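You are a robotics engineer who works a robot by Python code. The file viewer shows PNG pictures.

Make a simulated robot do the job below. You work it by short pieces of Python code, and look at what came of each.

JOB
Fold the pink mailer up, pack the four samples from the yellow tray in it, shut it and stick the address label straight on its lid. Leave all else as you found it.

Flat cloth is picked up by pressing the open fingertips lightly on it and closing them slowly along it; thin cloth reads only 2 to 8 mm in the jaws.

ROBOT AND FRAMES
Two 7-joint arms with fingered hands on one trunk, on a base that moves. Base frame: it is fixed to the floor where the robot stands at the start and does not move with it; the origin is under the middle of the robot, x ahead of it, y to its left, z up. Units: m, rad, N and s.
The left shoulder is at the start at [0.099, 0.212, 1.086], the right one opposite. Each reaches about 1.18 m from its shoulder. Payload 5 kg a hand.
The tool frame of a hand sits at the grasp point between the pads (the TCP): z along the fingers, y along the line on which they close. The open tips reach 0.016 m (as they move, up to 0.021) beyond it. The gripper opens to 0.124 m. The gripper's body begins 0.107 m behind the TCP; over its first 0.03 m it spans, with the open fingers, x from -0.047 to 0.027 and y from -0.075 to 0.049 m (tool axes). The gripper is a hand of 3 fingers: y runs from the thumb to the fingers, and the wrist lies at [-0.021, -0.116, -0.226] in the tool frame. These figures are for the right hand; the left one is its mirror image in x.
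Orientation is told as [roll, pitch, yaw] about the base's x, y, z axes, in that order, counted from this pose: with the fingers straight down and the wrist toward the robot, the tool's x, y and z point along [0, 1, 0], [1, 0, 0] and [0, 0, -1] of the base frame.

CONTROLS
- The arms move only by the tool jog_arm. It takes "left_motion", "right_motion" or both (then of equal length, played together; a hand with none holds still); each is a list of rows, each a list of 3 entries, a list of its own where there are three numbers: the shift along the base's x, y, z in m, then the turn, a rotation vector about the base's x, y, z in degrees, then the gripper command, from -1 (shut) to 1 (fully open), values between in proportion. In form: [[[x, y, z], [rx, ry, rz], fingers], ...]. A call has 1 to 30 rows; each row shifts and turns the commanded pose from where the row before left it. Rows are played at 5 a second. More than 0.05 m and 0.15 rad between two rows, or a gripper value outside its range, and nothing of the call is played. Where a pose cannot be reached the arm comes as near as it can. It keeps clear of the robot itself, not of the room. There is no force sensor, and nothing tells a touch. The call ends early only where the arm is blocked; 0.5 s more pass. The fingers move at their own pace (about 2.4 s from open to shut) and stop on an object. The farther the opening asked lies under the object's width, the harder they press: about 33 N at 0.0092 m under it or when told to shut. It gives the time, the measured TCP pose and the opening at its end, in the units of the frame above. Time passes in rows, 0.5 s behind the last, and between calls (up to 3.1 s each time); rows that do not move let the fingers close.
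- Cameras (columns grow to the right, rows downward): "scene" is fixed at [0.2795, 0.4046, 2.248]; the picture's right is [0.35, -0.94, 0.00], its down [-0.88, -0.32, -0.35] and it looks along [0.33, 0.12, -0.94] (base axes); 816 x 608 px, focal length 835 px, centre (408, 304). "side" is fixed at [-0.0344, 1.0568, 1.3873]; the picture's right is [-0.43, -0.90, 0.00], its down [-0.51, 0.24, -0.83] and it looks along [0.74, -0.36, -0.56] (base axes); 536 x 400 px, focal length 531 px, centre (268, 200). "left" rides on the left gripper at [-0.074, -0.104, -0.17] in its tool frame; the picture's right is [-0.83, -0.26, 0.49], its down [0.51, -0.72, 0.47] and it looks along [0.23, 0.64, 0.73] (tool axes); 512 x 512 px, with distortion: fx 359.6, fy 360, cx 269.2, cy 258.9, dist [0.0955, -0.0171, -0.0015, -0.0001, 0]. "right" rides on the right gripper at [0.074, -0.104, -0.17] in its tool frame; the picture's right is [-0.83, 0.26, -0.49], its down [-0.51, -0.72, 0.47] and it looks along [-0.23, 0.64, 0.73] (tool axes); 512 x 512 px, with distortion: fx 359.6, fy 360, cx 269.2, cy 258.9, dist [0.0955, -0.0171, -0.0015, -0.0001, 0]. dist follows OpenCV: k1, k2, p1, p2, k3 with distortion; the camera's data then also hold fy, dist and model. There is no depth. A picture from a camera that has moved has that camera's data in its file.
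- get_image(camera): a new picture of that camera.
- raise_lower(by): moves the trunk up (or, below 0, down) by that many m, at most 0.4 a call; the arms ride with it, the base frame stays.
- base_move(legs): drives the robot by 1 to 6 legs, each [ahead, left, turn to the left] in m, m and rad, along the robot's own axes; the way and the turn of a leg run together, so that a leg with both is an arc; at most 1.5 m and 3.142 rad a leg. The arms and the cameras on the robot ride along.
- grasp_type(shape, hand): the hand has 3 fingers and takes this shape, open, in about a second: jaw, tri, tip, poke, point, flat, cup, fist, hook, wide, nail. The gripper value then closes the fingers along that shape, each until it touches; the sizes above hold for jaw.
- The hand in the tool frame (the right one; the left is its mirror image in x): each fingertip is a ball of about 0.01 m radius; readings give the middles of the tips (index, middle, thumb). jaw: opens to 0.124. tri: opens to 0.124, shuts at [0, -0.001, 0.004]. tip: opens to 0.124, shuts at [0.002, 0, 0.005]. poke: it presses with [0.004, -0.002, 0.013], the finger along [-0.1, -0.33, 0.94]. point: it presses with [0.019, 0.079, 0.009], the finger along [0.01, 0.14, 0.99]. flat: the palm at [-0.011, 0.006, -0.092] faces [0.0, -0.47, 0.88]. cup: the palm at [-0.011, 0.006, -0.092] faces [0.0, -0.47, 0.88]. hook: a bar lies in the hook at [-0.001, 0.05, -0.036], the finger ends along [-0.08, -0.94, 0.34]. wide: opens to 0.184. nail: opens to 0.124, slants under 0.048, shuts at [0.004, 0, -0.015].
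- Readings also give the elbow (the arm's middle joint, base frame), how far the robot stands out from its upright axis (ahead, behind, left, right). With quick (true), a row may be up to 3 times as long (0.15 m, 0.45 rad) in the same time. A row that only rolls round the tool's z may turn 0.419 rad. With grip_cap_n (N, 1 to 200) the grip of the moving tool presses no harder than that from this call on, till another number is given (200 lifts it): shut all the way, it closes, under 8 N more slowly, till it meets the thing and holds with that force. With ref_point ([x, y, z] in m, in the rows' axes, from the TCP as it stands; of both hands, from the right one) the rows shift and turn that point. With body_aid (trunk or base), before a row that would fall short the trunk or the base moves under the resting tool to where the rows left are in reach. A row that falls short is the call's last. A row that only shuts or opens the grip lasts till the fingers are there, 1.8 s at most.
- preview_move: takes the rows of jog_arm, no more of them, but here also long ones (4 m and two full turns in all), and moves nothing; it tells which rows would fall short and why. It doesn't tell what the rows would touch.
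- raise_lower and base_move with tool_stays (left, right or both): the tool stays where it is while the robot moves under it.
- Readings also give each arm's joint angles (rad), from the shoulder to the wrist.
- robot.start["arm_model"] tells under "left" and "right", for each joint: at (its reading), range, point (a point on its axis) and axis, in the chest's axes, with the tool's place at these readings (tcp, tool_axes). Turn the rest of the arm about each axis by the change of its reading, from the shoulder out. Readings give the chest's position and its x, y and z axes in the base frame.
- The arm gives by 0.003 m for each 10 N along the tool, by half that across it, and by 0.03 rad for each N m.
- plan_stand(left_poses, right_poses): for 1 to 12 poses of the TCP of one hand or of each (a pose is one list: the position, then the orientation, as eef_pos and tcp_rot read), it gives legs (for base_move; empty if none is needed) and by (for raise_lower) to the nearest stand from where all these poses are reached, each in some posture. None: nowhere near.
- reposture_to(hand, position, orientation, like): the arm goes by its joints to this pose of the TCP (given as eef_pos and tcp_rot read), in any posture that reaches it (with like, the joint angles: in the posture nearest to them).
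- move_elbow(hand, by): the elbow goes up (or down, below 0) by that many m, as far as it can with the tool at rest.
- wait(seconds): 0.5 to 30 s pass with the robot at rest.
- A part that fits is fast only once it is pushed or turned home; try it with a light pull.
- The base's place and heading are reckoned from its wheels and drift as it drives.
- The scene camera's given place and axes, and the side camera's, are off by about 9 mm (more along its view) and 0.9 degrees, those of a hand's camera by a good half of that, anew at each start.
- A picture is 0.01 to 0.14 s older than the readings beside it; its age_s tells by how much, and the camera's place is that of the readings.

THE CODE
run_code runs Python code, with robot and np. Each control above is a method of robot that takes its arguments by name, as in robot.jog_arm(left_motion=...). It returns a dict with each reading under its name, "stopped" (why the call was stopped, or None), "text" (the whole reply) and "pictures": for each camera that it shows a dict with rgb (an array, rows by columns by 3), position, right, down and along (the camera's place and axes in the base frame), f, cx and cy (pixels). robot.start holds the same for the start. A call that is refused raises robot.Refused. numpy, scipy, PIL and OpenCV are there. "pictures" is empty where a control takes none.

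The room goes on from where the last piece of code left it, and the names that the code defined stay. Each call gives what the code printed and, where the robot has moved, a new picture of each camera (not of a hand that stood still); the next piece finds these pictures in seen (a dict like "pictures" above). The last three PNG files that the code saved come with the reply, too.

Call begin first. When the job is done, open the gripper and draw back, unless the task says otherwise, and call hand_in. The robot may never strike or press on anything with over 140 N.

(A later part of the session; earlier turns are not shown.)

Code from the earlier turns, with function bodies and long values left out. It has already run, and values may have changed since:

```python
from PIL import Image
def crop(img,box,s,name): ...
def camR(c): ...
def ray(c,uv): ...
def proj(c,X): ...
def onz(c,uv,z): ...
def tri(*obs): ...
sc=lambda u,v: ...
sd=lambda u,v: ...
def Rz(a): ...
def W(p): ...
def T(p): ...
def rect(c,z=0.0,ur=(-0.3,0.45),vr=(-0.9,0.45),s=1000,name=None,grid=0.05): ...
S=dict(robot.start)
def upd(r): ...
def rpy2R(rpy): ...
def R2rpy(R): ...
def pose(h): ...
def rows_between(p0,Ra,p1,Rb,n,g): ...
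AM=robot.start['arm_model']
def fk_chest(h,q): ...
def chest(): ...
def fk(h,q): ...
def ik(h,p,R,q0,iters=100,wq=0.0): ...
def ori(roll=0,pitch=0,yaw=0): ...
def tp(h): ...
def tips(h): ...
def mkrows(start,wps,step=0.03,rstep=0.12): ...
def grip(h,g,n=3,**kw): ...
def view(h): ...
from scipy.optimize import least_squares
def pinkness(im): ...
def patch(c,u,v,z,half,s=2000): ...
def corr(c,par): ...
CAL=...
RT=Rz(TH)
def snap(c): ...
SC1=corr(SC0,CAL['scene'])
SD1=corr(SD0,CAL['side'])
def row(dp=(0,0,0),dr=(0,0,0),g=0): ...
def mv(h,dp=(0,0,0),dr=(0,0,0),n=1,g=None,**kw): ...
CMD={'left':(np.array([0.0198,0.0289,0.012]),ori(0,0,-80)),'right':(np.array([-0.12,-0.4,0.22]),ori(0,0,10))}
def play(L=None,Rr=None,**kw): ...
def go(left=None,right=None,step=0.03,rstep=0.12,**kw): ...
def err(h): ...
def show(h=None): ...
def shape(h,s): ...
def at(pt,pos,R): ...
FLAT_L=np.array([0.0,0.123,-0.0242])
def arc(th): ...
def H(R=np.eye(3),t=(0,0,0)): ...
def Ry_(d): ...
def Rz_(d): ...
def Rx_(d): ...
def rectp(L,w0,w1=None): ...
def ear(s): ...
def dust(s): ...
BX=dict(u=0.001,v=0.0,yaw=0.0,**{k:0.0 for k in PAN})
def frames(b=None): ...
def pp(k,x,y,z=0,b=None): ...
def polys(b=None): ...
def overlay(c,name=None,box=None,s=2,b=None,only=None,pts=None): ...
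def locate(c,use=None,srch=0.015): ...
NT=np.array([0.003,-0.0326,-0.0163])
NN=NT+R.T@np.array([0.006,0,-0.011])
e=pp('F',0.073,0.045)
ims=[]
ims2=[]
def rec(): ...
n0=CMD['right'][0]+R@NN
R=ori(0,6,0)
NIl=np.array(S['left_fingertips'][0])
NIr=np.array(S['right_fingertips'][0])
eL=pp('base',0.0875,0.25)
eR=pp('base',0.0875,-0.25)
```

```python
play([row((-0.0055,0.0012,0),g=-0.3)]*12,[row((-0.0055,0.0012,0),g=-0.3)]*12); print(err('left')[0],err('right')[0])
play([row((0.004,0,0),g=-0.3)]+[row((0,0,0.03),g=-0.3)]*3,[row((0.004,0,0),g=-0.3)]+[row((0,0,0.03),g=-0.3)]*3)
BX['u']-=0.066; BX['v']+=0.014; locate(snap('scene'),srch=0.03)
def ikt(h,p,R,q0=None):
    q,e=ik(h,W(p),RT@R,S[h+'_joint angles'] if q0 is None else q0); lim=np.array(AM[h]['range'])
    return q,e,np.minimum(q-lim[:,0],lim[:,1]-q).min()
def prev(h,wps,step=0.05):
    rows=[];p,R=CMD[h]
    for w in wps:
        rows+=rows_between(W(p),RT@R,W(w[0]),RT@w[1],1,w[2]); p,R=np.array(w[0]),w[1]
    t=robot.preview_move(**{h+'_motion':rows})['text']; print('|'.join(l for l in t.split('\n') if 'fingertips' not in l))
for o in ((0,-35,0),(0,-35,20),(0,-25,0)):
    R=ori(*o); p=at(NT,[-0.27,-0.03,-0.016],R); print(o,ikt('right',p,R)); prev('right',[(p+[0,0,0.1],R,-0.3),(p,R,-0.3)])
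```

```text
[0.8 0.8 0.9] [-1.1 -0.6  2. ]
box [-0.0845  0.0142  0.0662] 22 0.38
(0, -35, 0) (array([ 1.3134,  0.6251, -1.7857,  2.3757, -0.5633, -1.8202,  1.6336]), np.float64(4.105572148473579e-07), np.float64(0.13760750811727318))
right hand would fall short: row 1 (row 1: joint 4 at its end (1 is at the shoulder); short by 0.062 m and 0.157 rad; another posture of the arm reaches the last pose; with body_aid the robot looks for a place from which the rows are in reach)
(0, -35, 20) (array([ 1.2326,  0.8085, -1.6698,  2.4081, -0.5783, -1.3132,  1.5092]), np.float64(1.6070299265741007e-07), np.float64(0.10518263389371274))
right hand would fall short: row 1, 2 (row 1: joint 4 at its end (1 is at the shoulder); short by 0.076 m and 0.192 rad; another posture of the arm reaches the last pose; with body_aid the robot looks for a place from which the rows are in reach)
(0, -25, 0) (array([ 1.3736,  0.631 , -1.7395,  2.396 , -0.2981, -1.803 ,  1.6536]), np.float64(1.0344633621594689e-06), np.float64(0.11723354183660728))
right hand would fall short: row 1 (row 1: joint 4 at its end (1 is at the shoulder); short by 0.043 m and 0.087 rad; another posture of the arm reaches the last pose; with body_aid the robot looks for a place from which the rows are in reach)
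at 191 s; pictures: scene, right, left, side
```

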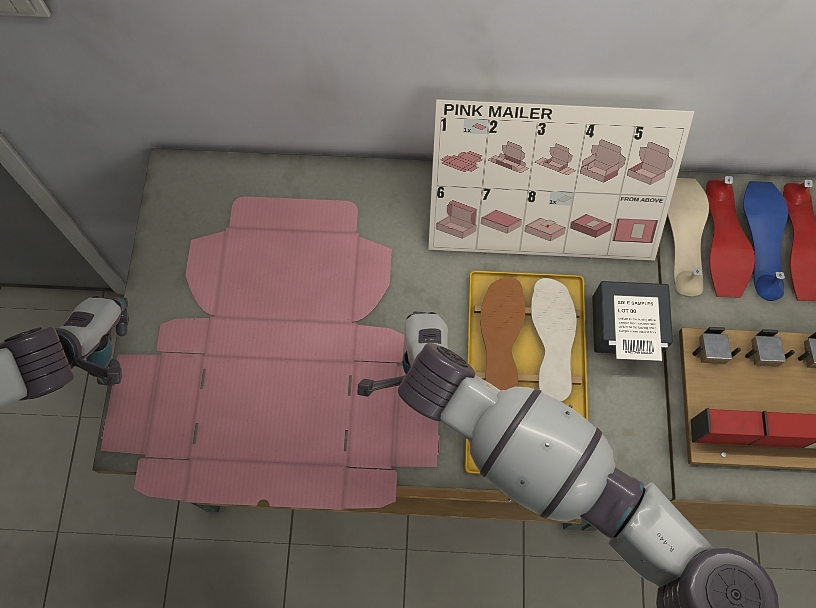

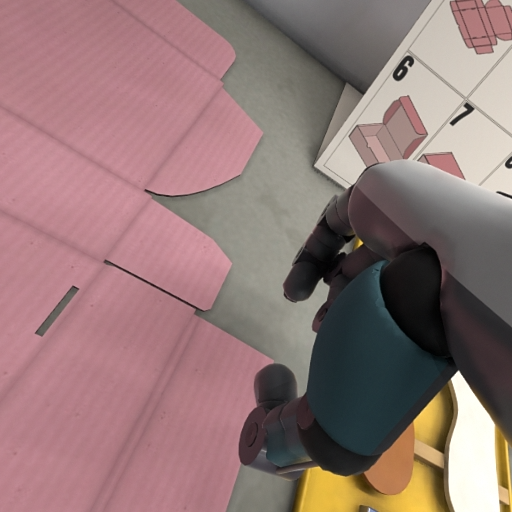

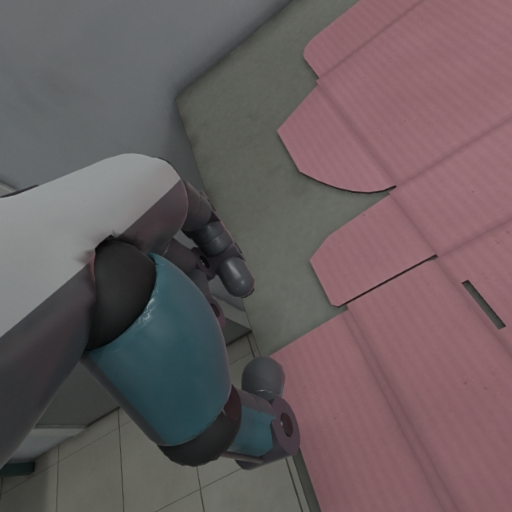

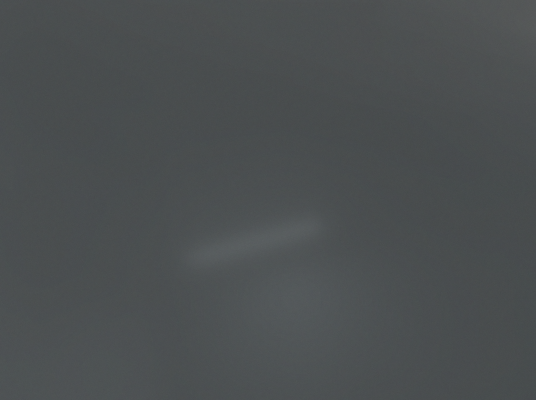

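```python
FIX={k:(T(c['position']),camR(c)@RT) for k,c in (('scene',SC1),('side',SD1))}
def snap(k):
    c=robot.get_image(camera=k)['pictures'][k]
    if k in FIX:
        c=dict(c); c['position']=W(FIX[k][0]); c['right'],c['down'],c['along']=FIX[k][1]@RT.T; return c
    return corr(c,CAL[k])
def sync(h): CMD[h]=tp(h)
go(left=[([-0.05,0.22,0.2],ori(0,0,-20),-0.3)],right=[([-0.05,-0.2,0.2],ori(0,0,20),-0.3)])
r=upd(robot.base_move(legs=[[-0.1,0.06,0]])); print(S['robot x, y, heading'],T(list(S['robot x, y, heading'][:2])+[0]))
sync('left');sync('right'); show()
def repost(h,p,R,like):
    r=upd(robot.reposture_to(hand=h,position=list(map(float,W(p))),orientation=list(map(float,R2rpy(RT@R))),like=list(map(float,like)))); CMD[h]=(np.array(p,float),R); show(h)
try: repost('left',[-0.13,0.27,0.2],ori(0,0,-20),S['right_joint angles'])
except robot.Refused as ex: print(ex)
```

```text
[-0.2103, 0.5339, 0.306] [-0.8452  0.0283 -0.8212]
left [-0.15    0.2761  0.1991] rpy [ -0.6  -0.3 -20.1] err [0. 0. 0.] [0. 0. 0.] w 0.0427 nail q [-0.37  2.15  0.71  2.07  1.32 -0.67  0.81] elb [-0.55  0.63  0.57]
right [-0.1537 -0.145   0.1996] rpy [ 0.1 -0.2 19.7] err [0. 0. 0.] [0. 0. 0.] w 0.0444 nail q [ 1.87  1.04 -1.31  2.12  1.1  -1.23  0.78] elb [-0.49 -0.57  0.37]
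left [-0.1299  0.2698  0.1992] rpy [ -0.2   0.1 -19.6] err [ 0.1 -0.2 -0.8] [-0.2  0.2  0.4] w 0.0427 nail q [ 1.93  1.09 -1.38  2.02  1.19 -1.12  0.63] elb [-0.53  0.65  0.38]
at 202 s; pictures: scene, right, left, side
```

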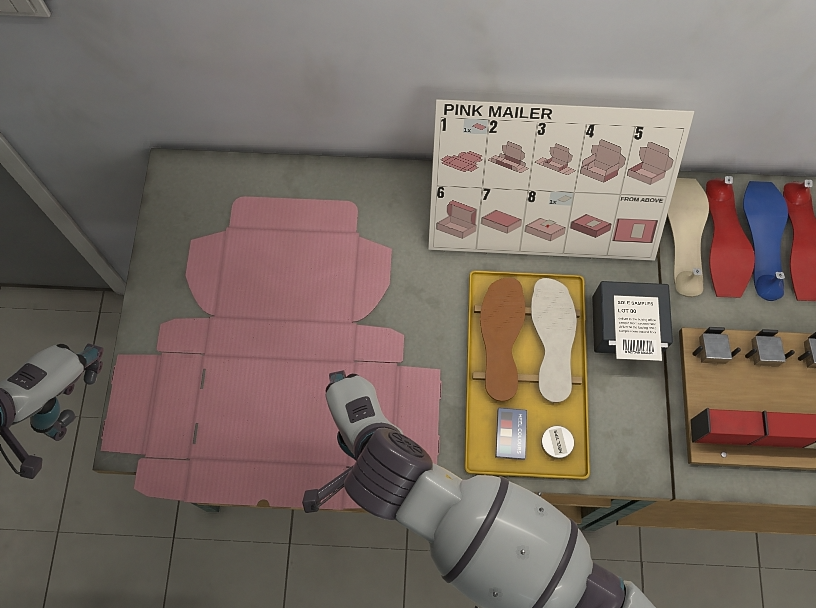

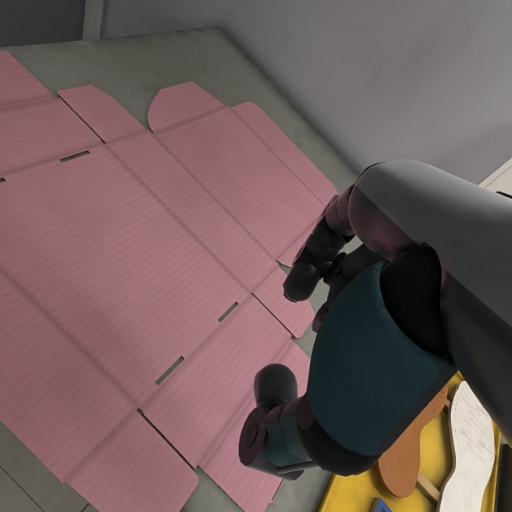

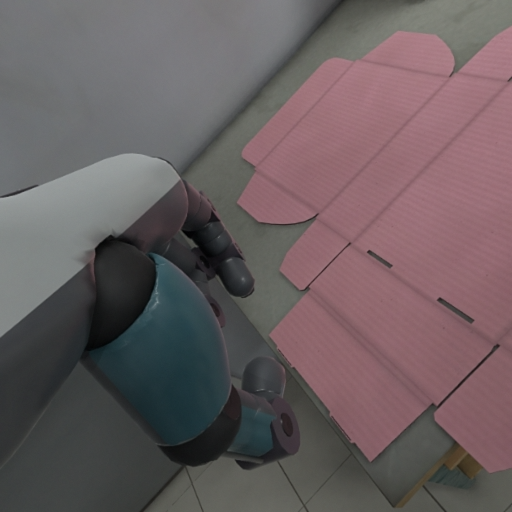

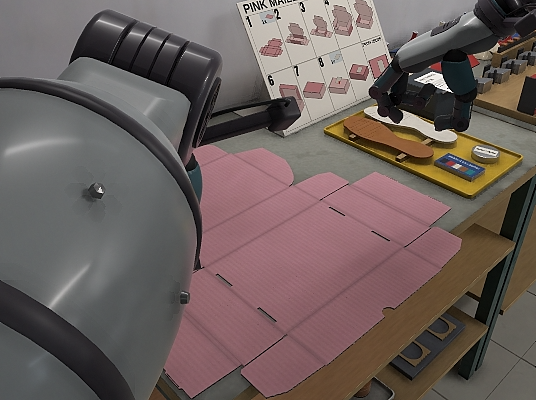

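```python
for k in ('right','left','scene'): locate(snap(k))
shape('left','flat')
RL=ori(0,0,-85); hp=pp('base',0.03,0.02)
go(left=[(at(FLAT_L,[hp[0],hp[1],0.08],RL),RL,1),(at(FLAT_L,[hp[0],hp[1],0.025],RL),RL,1),(at(FLAT_L,[hp[0],hp[1],0.0],RL),RL,1,5)]); show('left')
def thumbF(th,pitch,r=0.056,y=0.045,off=0.0115):
    b=dict(BX); b['F']=th; R=ori(0,pitch,0); return (at(NT,pp('F',r,y,-off,b),R),R,-0.3)
p,R,g=thumbF(0,-35)
go(right=[(p+[-0.04,0,0.08],R,g),(p+[-0.04,0,-0.003],R,g)]); show('right')
```

```text
box [-0.0871  0.0149 -0.027 ] 14 0.4
box [-0.0883  0.0154  0.0489] 15 0.45
box [-0.0846  0.0145  0.0432] 21 0.23
left [-0.0648  0.1571 -0.0206] rpy [  0.1  -1.3 -84.9] err [0.5 0.1 3.6] [-1.3 -0.2  0.1] w 0.1189 flat q [ 1.66  0.7  -1.39  1.4   1.84 -1.02 -1.  ] elb [-0.42  0.52  0.27]
right [-0.2352 -0.0331 -0.0083] rpy [  0.1 -34.9  -0.1] err [ 0.5  0.5 -0.1] [ 0.   0.1 -0.1] w 0.0444 nail q [ 1.33  0.79 -1.61  2.28 -0.44 -1.53  1.64] elb [-0.5  -0.49  0.17]
at 210 s; pictures: scene, right, left, side
```

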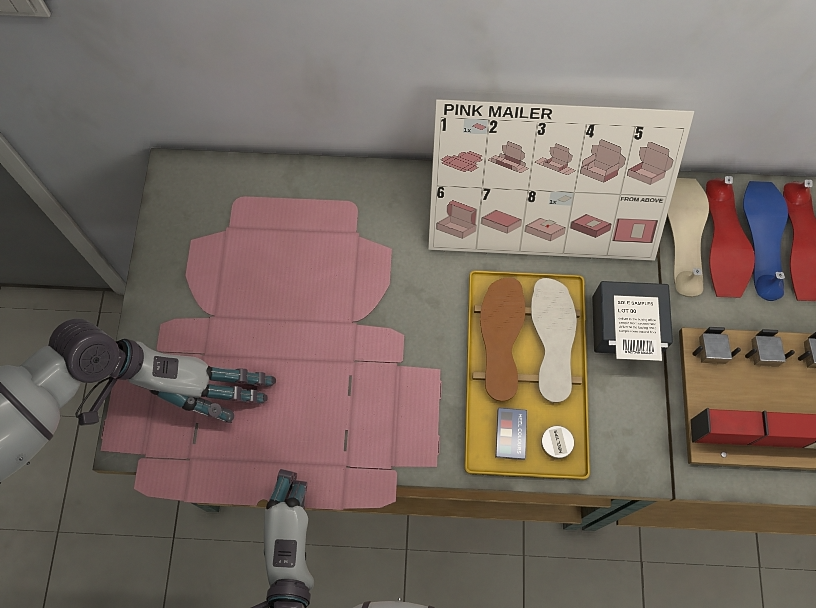

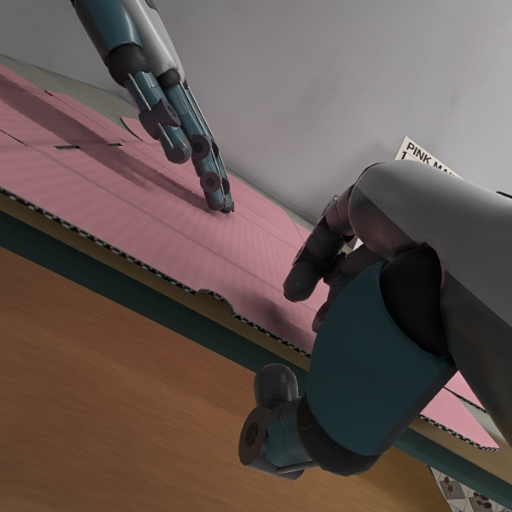

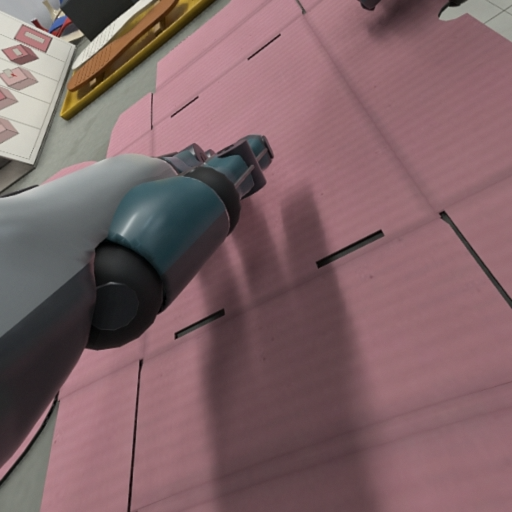

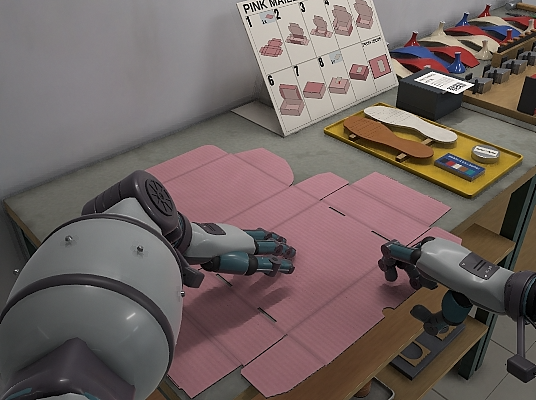

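```python
d=np.array([-0.003,0.0006,0]); O=W(d)
for h in CMD: CMD[h]=(CMD[h][0]-d,CMD[h][1])
p,R,g=thumbF(0,-35)
go(right=[(p+[0,0,-0.003],R,g,4)]+[thumbF(t,-35)+(1,) for t in range(5,50,5)]); show()
c1=snap('side')
go(right=[thumbF(t,-35+(t-45)*0.25)+(1,) for t in range(50,91,5)]); show()
BX['F']=90
a=overlay(snap('side'),None,(130,130,536,400),2); b=dict(BX); b['F']=45
Image.fromarray(np.hstack([overlay(c1,None,(130,130,536,400),2,b=b),a])).save('a.png')
```

```text
left [-0.0607  0.1542 -0.0165] rpy [  0.5  -2.9 -84.9] err [ 1.6 -2.2  7.7] [-2.8 -0.7  0.1] w 0.0 flat q [ 1.66  0.7  -1.37  1.4   1.86 -1.01 -1.01] elb [-0.42  0.53  0.26]
right [-0.1883 -0.0321  0.0384] rpy [  0.1 -35.   -0.2] err [-0.9  1.5  0.6] [ 0.  -0.  -0.2] w 0.0436 nail q [ 1.42  0.78 -1.55  2.27 -0.3  -1.5   1.59] elb [-0.47 -0.49  0.19]
left [-0.0589  0.153  -0.0112] rpy [  0.1  -4.  -83.4] err [ 3.4 -3.4 13. ] [-4.  -0.5  1.6] w 0.0 flat q [ 1.65  0.7  -1.36  1.4   1.87 -1.   -1.  ] elb [-0.42  0.53  0.27]
right [-0.1552 -0.033   0.0578] rpy [  0.1 -24.2   0.1] err [-4.4  0.6  2.6] [ 0.1 -0.5  0.1] w 0.0438 nail q [ 1.52  0.78 -1.46  2.22  0.04 -1.45  1.49] elb [-0.45 -0.49  0.23]
at 216 s; pictures: scene, right, left, side, a.png
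```

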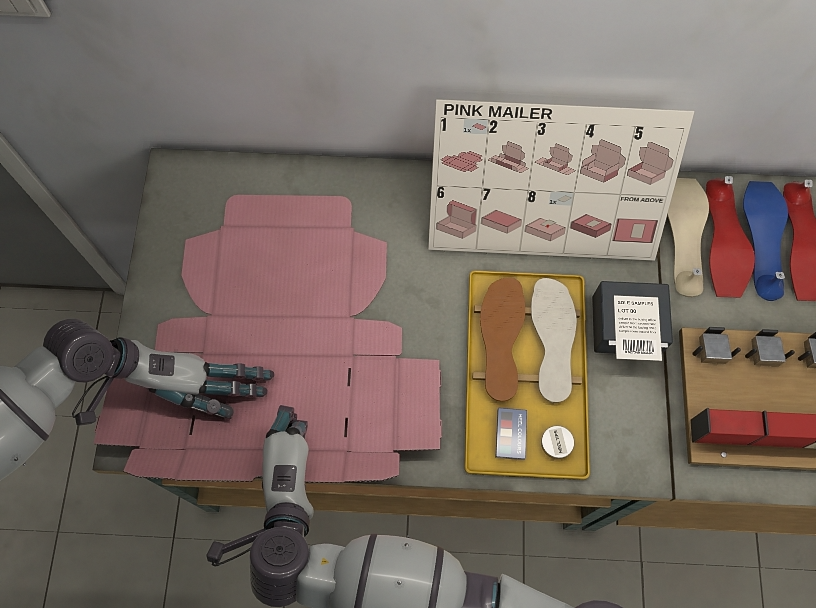

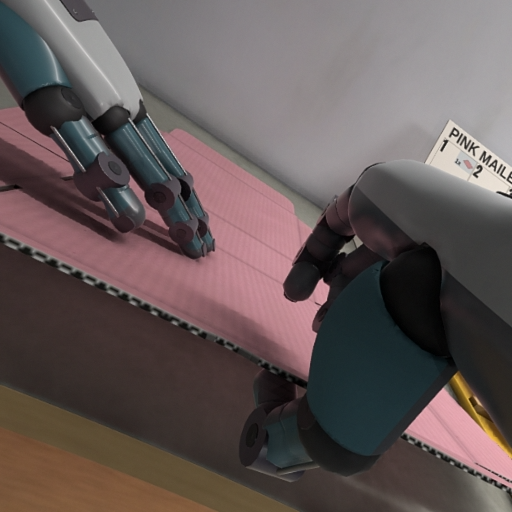

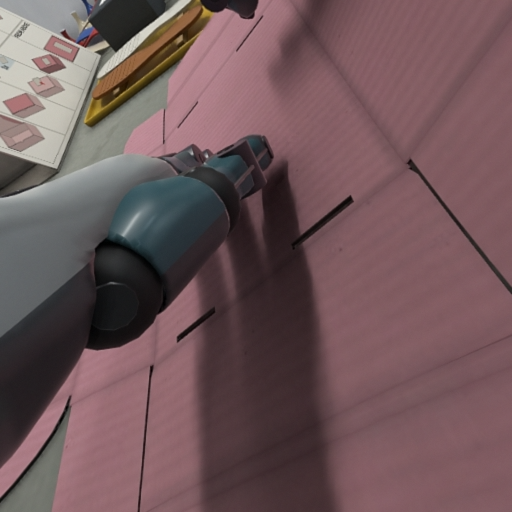

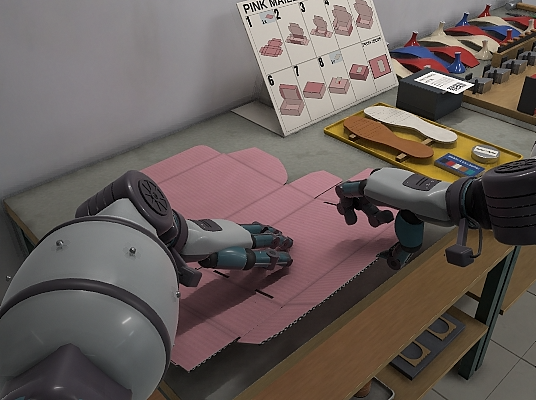

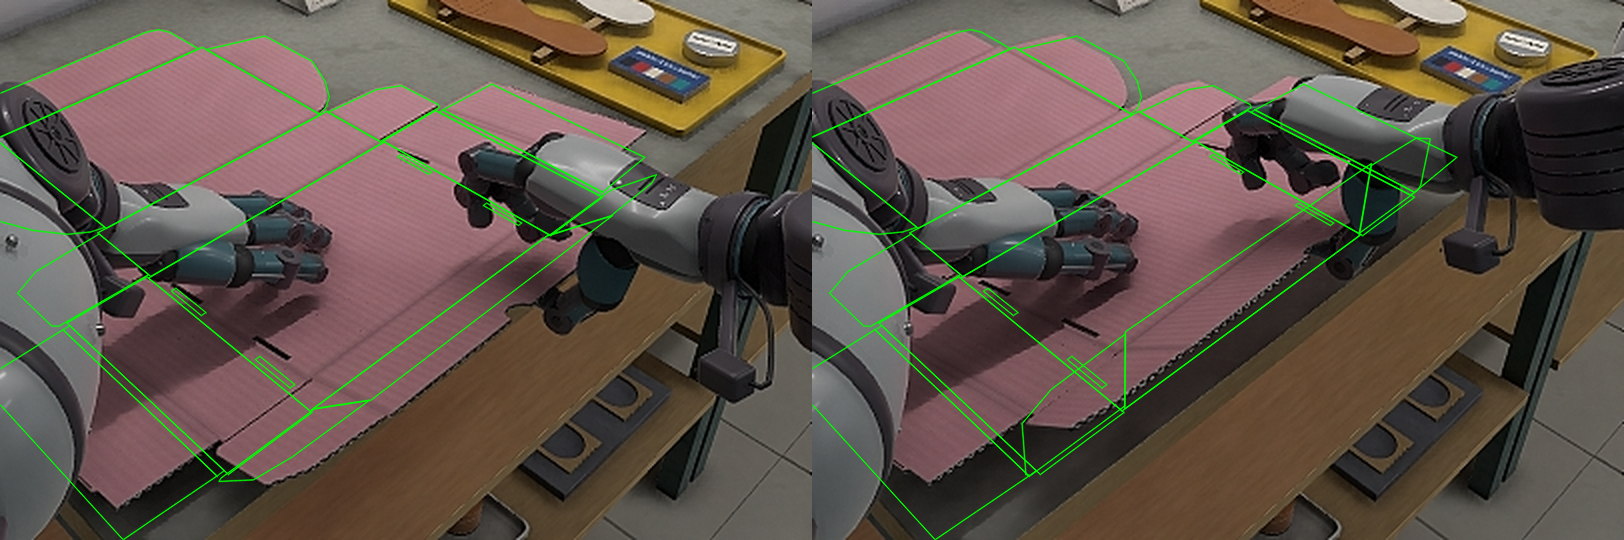

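```python
go(right=[thumbF(t,-35+max(0,t-45)*0.25)+(1,) for t in range(84,-1,-7)]); show()
mv('right',(0,0,-0.004))
mv('left',(0,0,0.06),n=4)
BX['F']=0
c=snap('scene'); locate(c,use=['base','L','R','Li','Ri','lid','DL','DR','tuck','B','BL','BR'])
overlay(snap('side'),'a.png',(130,130,536,400),3);
```

```text
left [-0.0603  0.1558 -0.0185] rpy [  0.3  -1.9 -84.5] err [ 2.  -0.6  5.7] [-1.9 -0.5  0.5] w 0.1188 flat q [ 1.66  0.7  -1.38  1.4   1.84 -1.01 -1.  ] elb [-0.42  0.52  0.26]
right [-0.1954 -0.0321 -0.0044] rpy [  0.2 -35.   -0.3] err [0.3 1.6 0.8] [ 0.2  0.  -0.1] w 0.0434 nail q [ 1.37  0.78 -1.59  2.22 -0.38 -1.47  1.64] elb [-0.48 -0.49  0.18]
box [-0.0827  0.0162  1.0181] 19 0.39
at 221 s; pictures: scene, right, left, side, a.png
```

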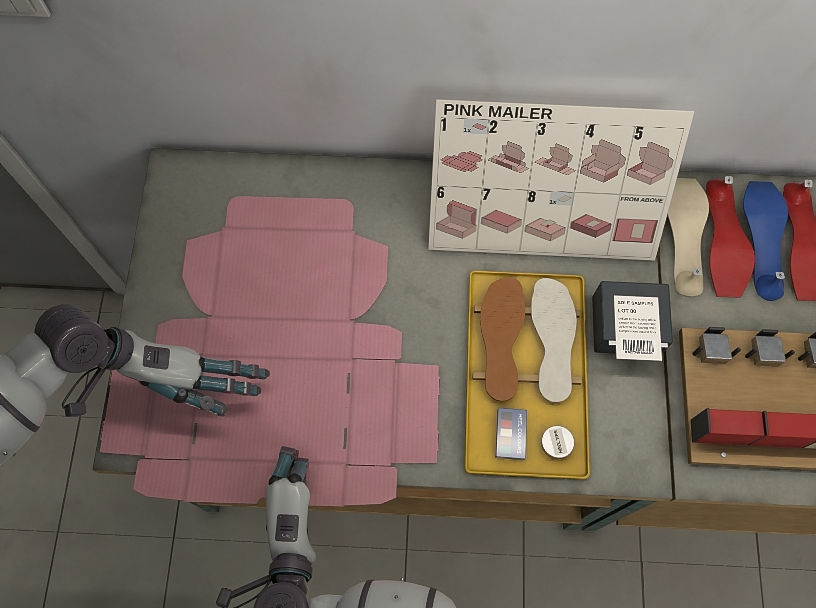

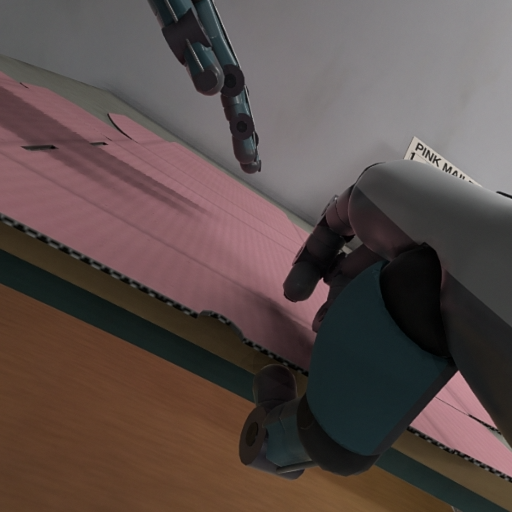

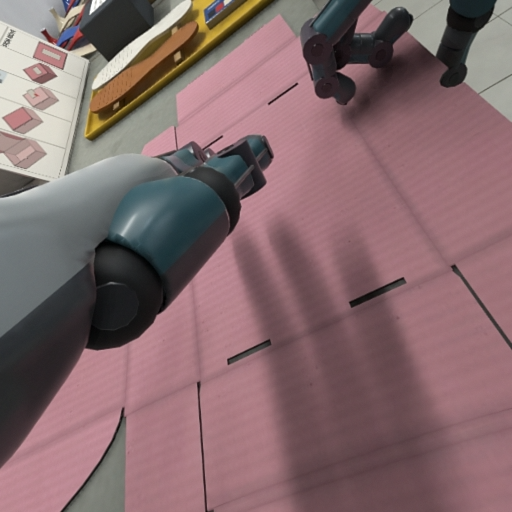

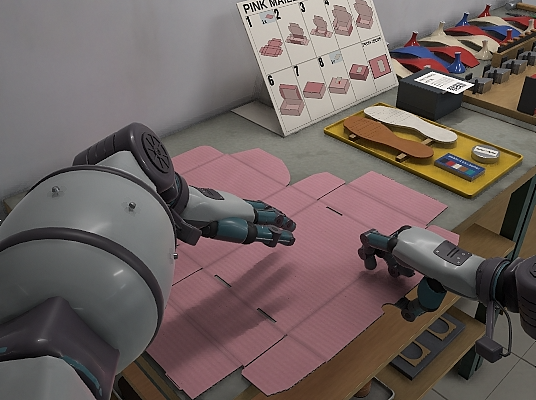

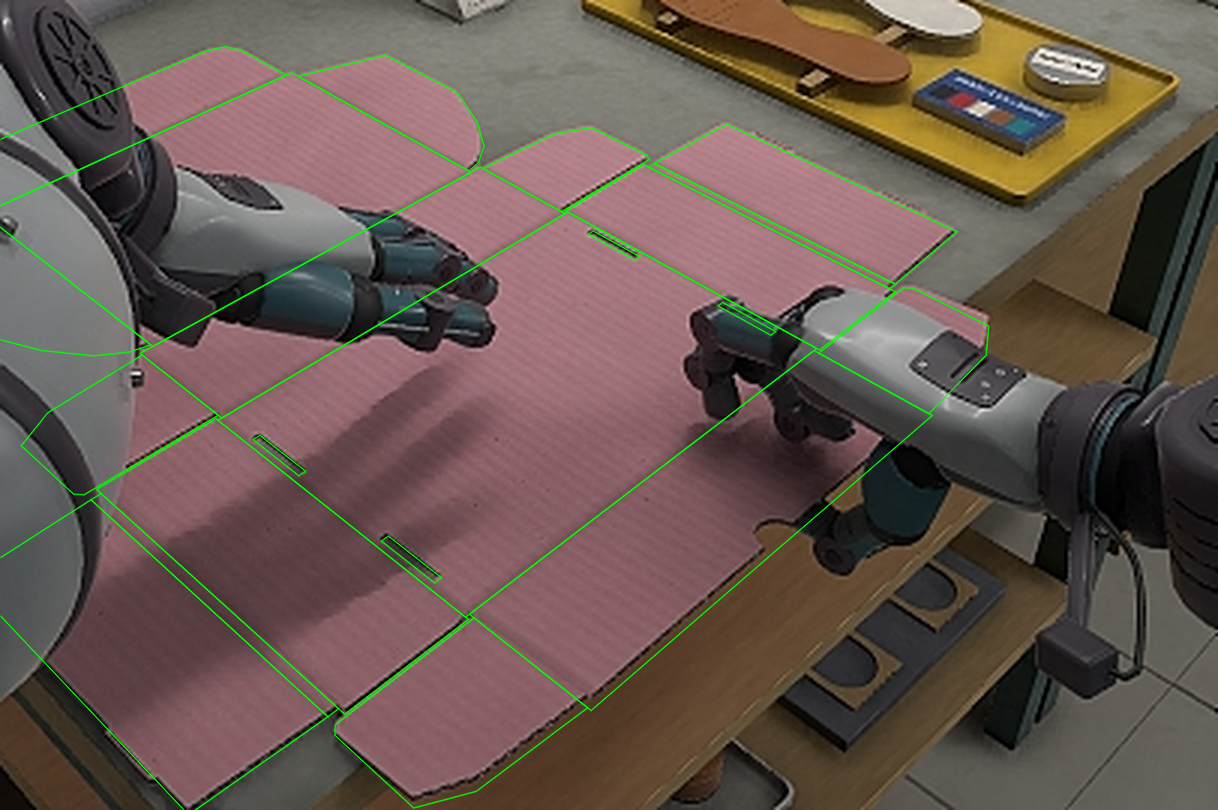

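```python
p,R,g=thumbF(0,-35,y=0.075)
go(right=[(p+[0,0,-0.004],R,g)])
shape('left','jaw'); grip('left',0.5,2); print(S['left_fingertips'])
RL=ori(0,-1,-90+BX['yaw']); hp=pp('base',-0.028,0.06)
go(left=[([hp[0],hp[1],0.07],RL,0.5),([hp[0],hp[1],0.025],RL,0.5),([hp[0],hp[1],0.011],RL,0.5,4)]); show('left'); print(tips('left'))
go(right=[thumbF(t,-35,y=0.075)+(1,) for t in range(5,50,5)]); show()
BX['F']=45
overlay(snap('side'),'a.png',(130,130,536,400),3);
```

```text
[[-0.0085, 0.0565, 0.0052], [0.0152, 0.0556, 0.0051], [-0.0006, -0.0569, 0.0026]]
left [-0.1116  0.0755  0.0164] rpy [  0.2  -0.7 -89. ] err [ 0.2 -0.2  5.4] [ 0.3 -0.2 -0. ] w 0.0916 jaw q [ 1.72  0.66 -1.43  1.57  1.77 -1.   -0.82] elb [-0.4   0.51  0.28]
[[-0.1191  0.0187  0.0119]
 [-0.0955  0.0195  0.0132]
 [-0.1125  0.133   0.0119]]
left [-0.1102  0.0736  0.0176] rpy [  0.3  -1.4 -88.9] err [ 1.6 -2.1  6.6] [-0.4 -0.4  0.1] w 0.09 jaw q [ 1.71  0.66 -1.42  1.57  1.78 -1.   -0.83] elb [-0.4   0.51  0.28]
right [-0.1827 -0.0628  0.0385] rpy [  0.2 -35.5   0. ] err [1.5 1.5 0.7] [ 0.2 -0.5  0.2] w 0.0439 nail q [ 1.42  0.86 -1.55  2.28 -0.31 -1.43  1.61] elb [-0.49 -0.52  0.21]
at 230 s; pictures: scene, right, left, side, a.png
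```

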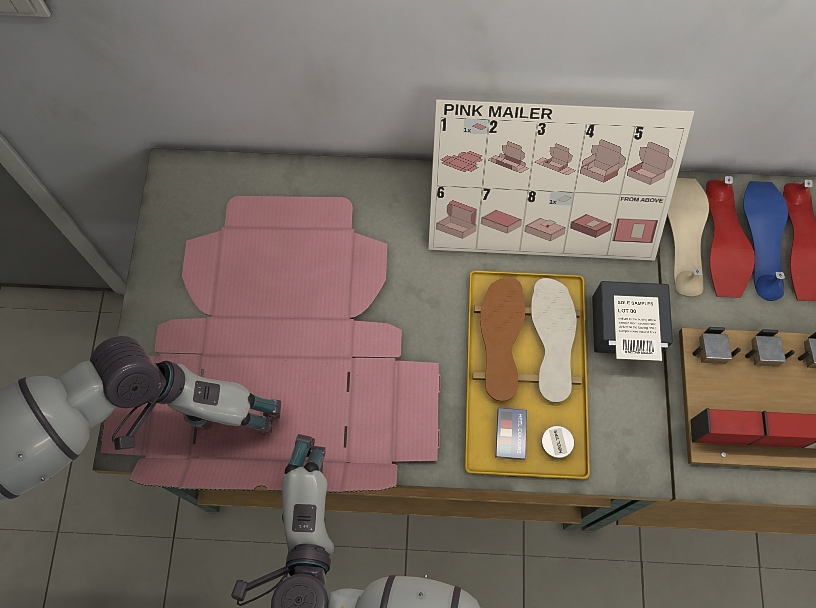

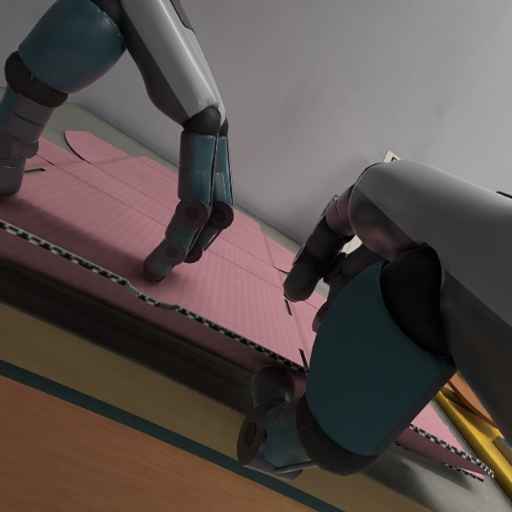

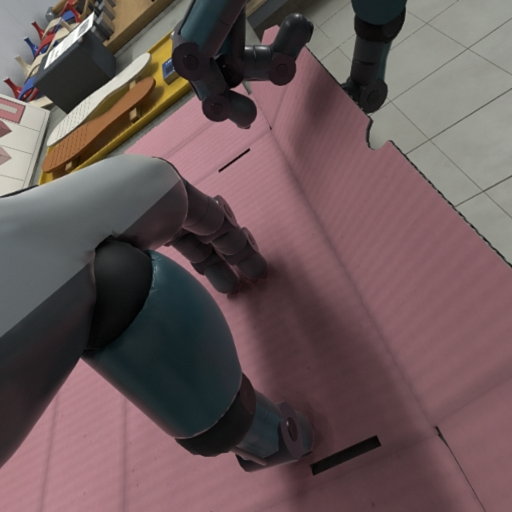

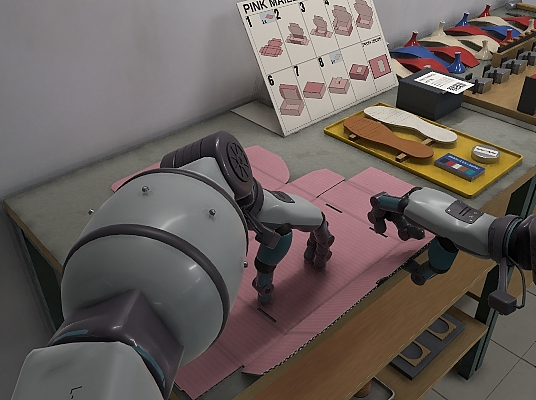

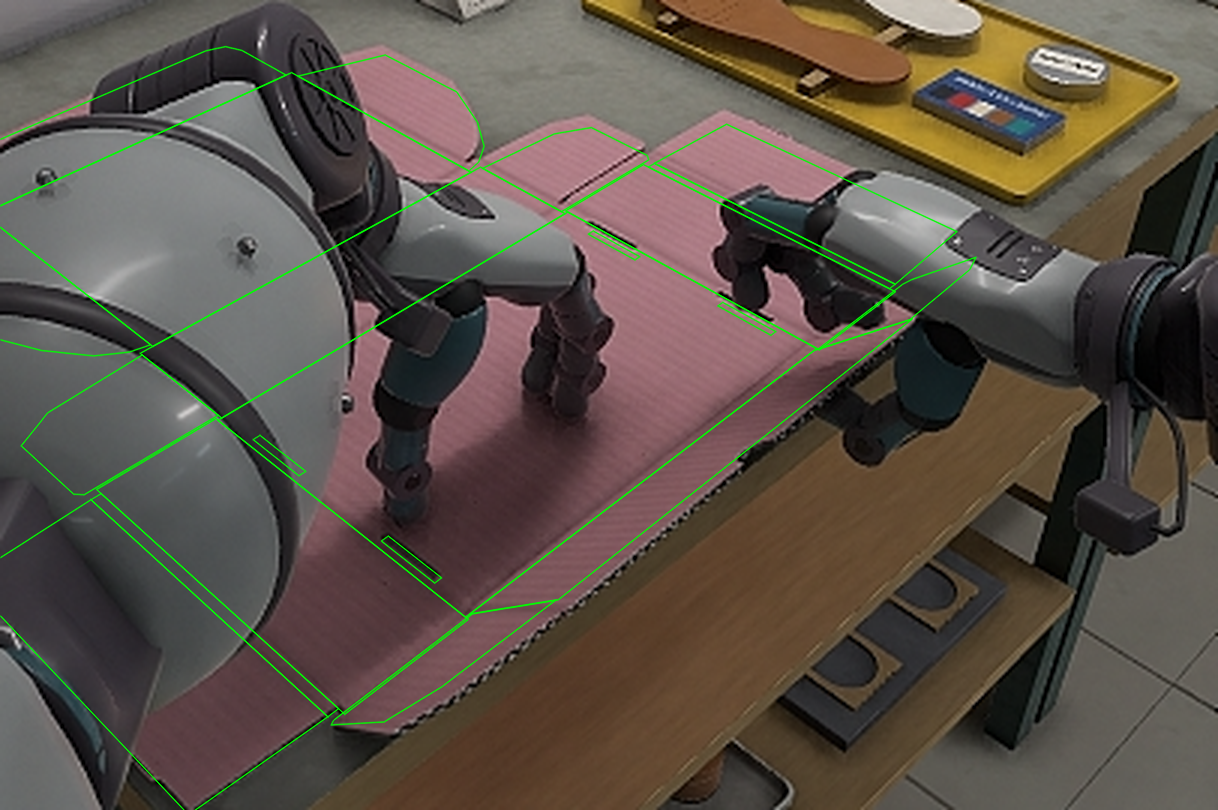

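```python
mv('left',(0,0,-0.0025))
go(right=[thumbF(t,-35+(t-45)*0.25,y=0.075)+(1,) for t in range(50,91,5)]); show()
BX['F']=90
locate(snap('scene'),use=['base','L','R','Li','Ri','lid','DL','DR','tuck','B','BL','BR'])
overlay(snap('side'),'a.png',(130,130,536,400),3);
```

```text
left [-0.1108  0.0744  0.0165] rpy [  0.2  -0.4 -88.9] err [ 1.  -1.3  8. ] [ 0.6 -0.2  0.1] w 0.0908 jaw q [ 1.72  0.66 -1.43  1.57  1.76 -1.01 -0.82] elb [-0.4   0.51  0.28]
right [-0.1477 -0.0628  0.0565] rpy [ -0.1 -24.1   0.1] err [-0.   0.8  1.3] [-0.1 -0.4  0.1] w 0.0435 nail q [ 1.55  0.84 -1.48  2.22  0.06 -1.39  1.5 ] elb [-0.46 -0.51  0.24]
too few 1
at 232 s; pictures: scene, right, side, a.png
```

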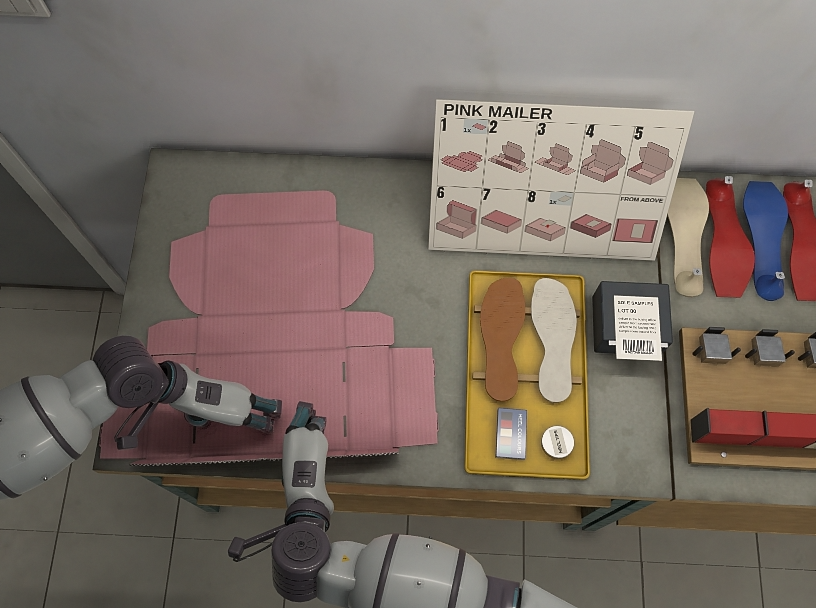

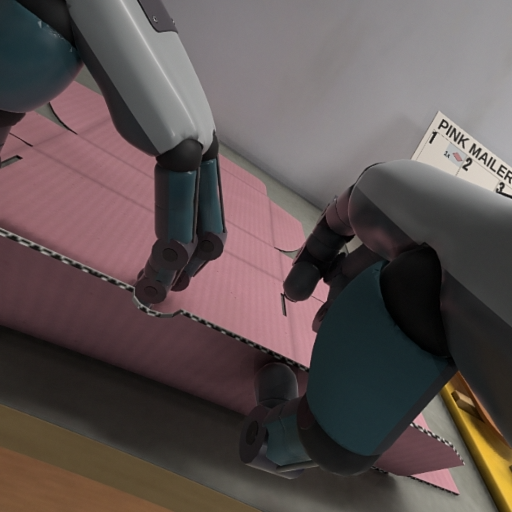

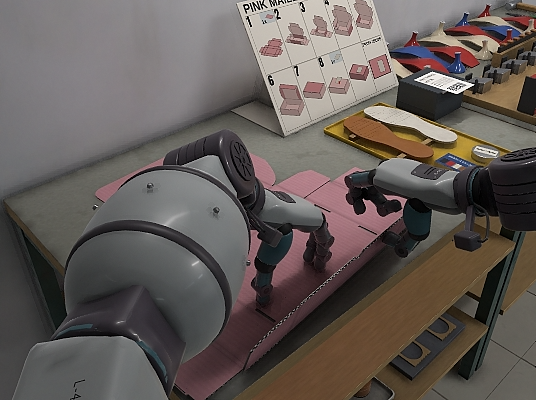

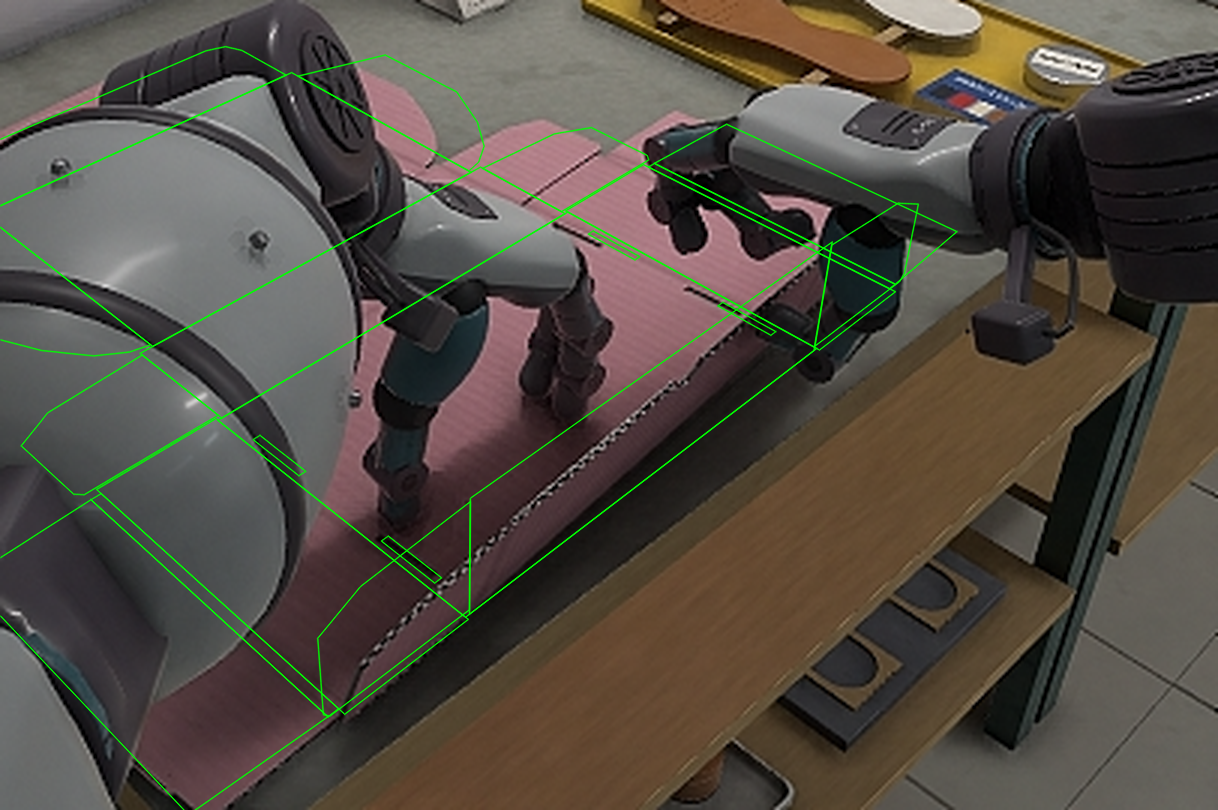

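```python
mv('right',(-0.03,0,-0.012),n=4); mv('right',(-0.04,0,0),n=2)
mv('left',(0,0,0.1),n=5)
go(left=[([-0.15,0.4,0.15],ori(0,0,-50),0.5)],right=[([-0.27,-0.15,0.1],ori(0,-10,10),-0.3)])
BX.update(u=-0.072,v=0.022,yaw=4.5)
FLATP=['base','L','R','Li','Ri','lid','DL','DR','tuck','B','BL','BR']
locate(snap('scene'),use=FLATP); locate(snap('scene'),use=FLATP,srch=0.006)
def fitang(obs,keys,b=None,upd_=True):
    # obs: (cam,(px,py),panel,(x,y))
    b=dict(b or BX)
    sc=np.array([0.001 if k in('u','v','z') else 1 for k in keys])
    def f(x):
        bb=dict(b); bb.update(zip(keys,x*sc))
        return np.concatenate([proj(c,W(pp(k,xy[0],xy[1],0,bb)))[0]-np.array(uv) for c,uv,k,xy in obs])
    o=least_squares(f,np.array([b.get(k,0) for k in keys])/sc); print(dict(zip(keys,(o.x*sc).round(4))),o.fun.round(1))
    if upd_: BX.update(zip(keys,o.x*sc))
BX['F']=45
overlay(snap('side'),'a.png',(130,130,536,400),3);
```

```text
box [-0.0717  0.0217  5.2398] 22 0.86
box [-0.0717  0.0217  5.2258] 22 0.89
at 240 s; pictures: scene, right, left, side, a.png
```

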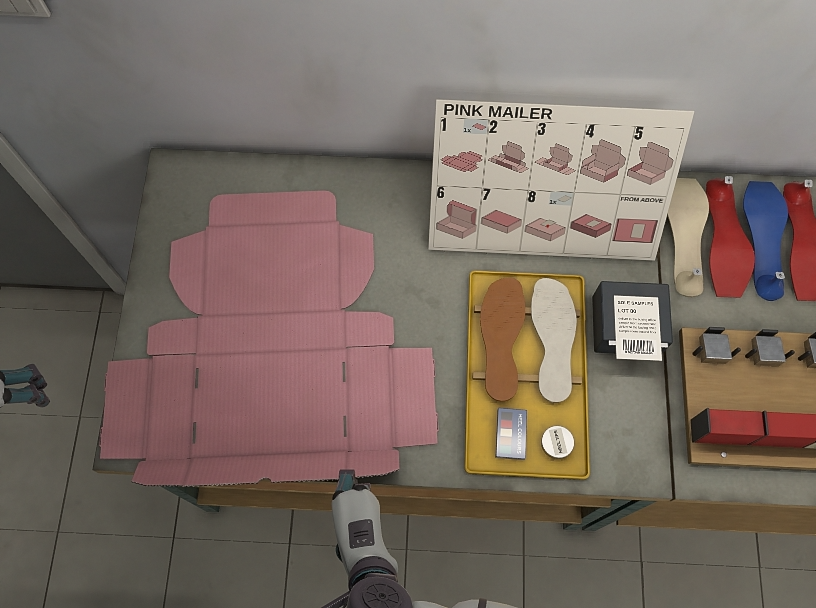

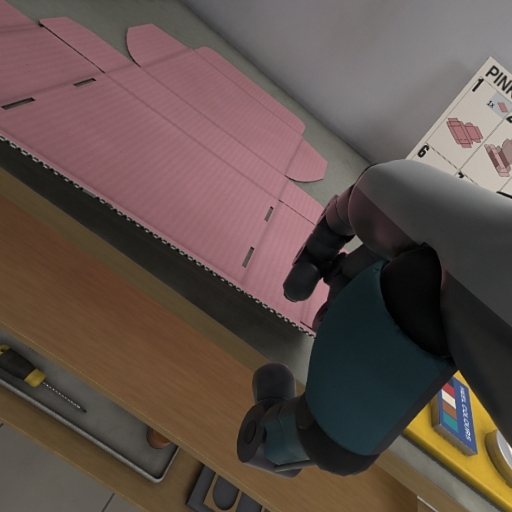

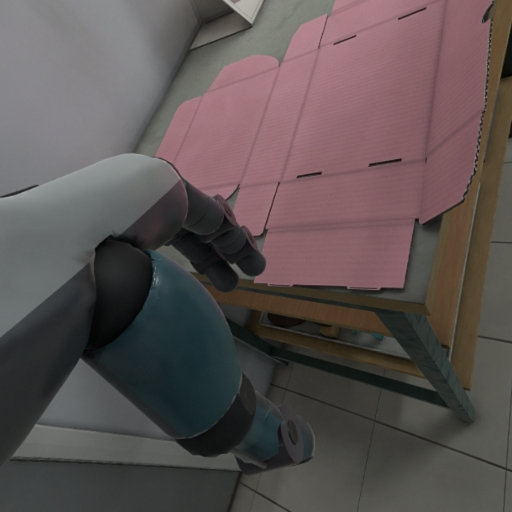

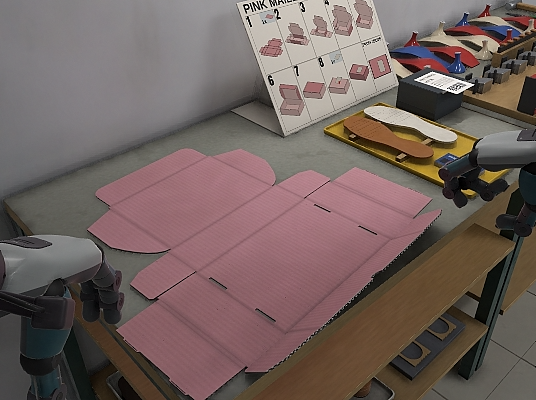

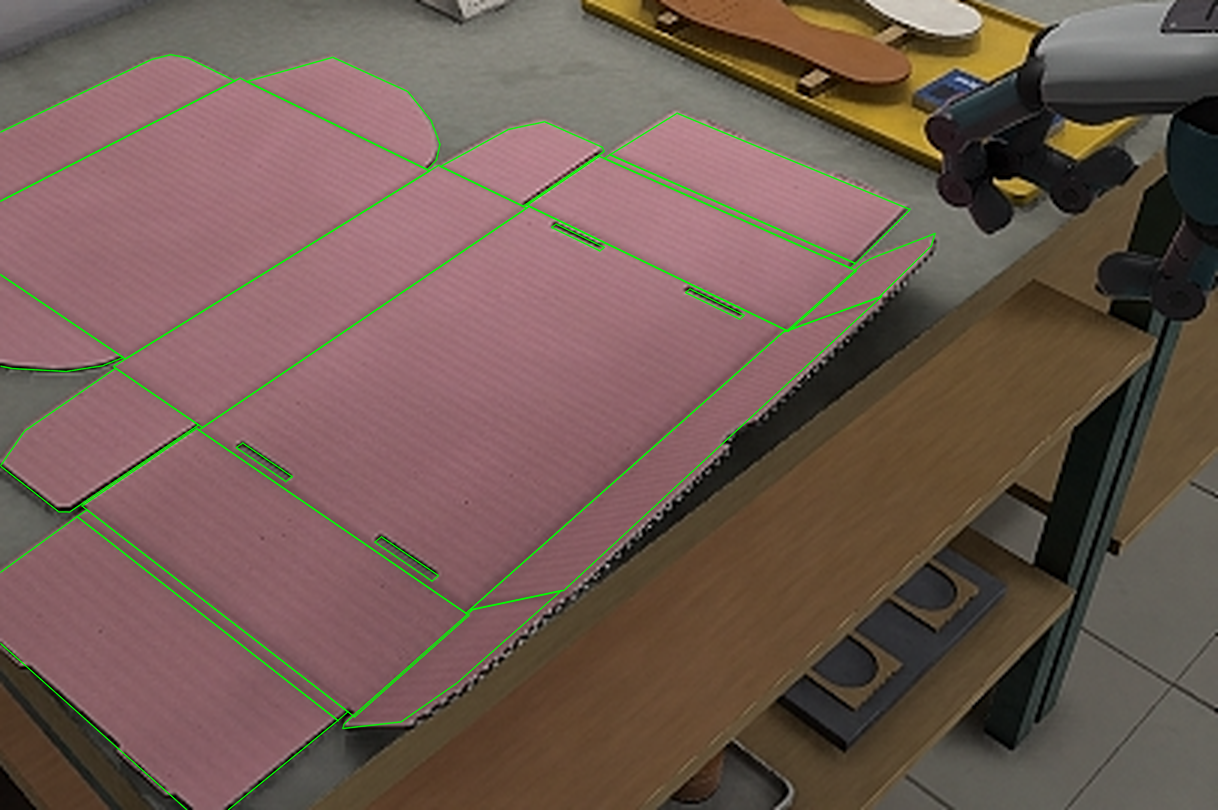

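```python
BX['F']=42
shape('left','tip'); shape('right','flat'); print(S['left_fingertips'],S['right_fingertips'])
FM=np.array(S['right_fingertips'][1]); tl=np.array(S['left_fingertips']); ML=(tl[0]+tl[2])/2
RL=Rz_(BX['yaw'])@Ry_(25)@ori(0,-1,-90); hp=pp('base',-0.0912+0.037,0.0)
go(left=[(at(ML,[hp[0],hp[1]+0.1,0.13],RL),RL,1),(at(ML,[hp[0]+0.02,hp[1],0.07],RL),RL,1),(at(ML,[hp[0],hp[1],0.022],RL),RL,1),(at(ML,[hp[0],hp[1],0.004],RL),RL,1,5)]); show('left'); print(tips('left'))
def pushF(th,r=0.055,y=0.012,off=0.012):
    b=dict(BX); b['F']=th; R=ori(0,-15,BX['yaw']); return (at(FM,pp('F',r,y,-off,b),R),R,1)
p,R,g=pushF(42)
go(right=[(p+[-0.06,0,0.03],R,g),(p+[-0.03,0,-0.003],R,g),(p+[-0.006,0,-0.003],R,g,3)]); show('right')
```

```text
[[-0.0013, 0.0686, 0.0039], [0.0132, -0.0043, -0.0563], [-0.0001, -0.073, 0.0023]] [[0.0164, 0.1177, -0.0301], [-0.0149, 0.131, -0.0242], [0.0516, 0.069, -0.0584]]
left [-0.1233  0.0131  0.0121] rpy [-24.8  -0.1 -84.4] err [ 0.1 -1.7  5.6] [ 0.9 -0.1 -0.1] w 0.1218 tip q [ 1.71  0.45 -1.43  1.26  2.03 -1.24 -0.72] elb [-0.35  0.43  0.26]
[[-0.1189 -0.0572  0.0106]
 [-0.0883  0.0209  0.0577]
 [-0.1325  0.0858  0.0116]]
right hand out of reach, approached as far as the arm can: row 2 (row 2: joint 4 at its end (1 is at the shoulder); short by 0.029 m and 0.017 rad)
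Traceback (most recent call last):
  File "code36", line 10, in <module>
    go(right=[(p+[-0.06,0,0.03],R,g),(p+[-0.03,0,-0.003],R,g),(p+[-0.006,0,-0.003],R,g,3)]); show('right')
    ~~^^^^^^^^^^^^^^^^^^^^^^^^^^^^^^^^^^^^^^^^^^^^^^^^^^^^^^^^^^^^^^^^^^^^^^^^^^^^^^^^^^^^^
  File "code13", line 26, in go
    return play(L,Rr,**kw)
  File "code13", line 21, in play
    raise RuntimeError('move cut short')
RuntimeError: move cut short
at 249 s; pictures: scene, right, left, side
```

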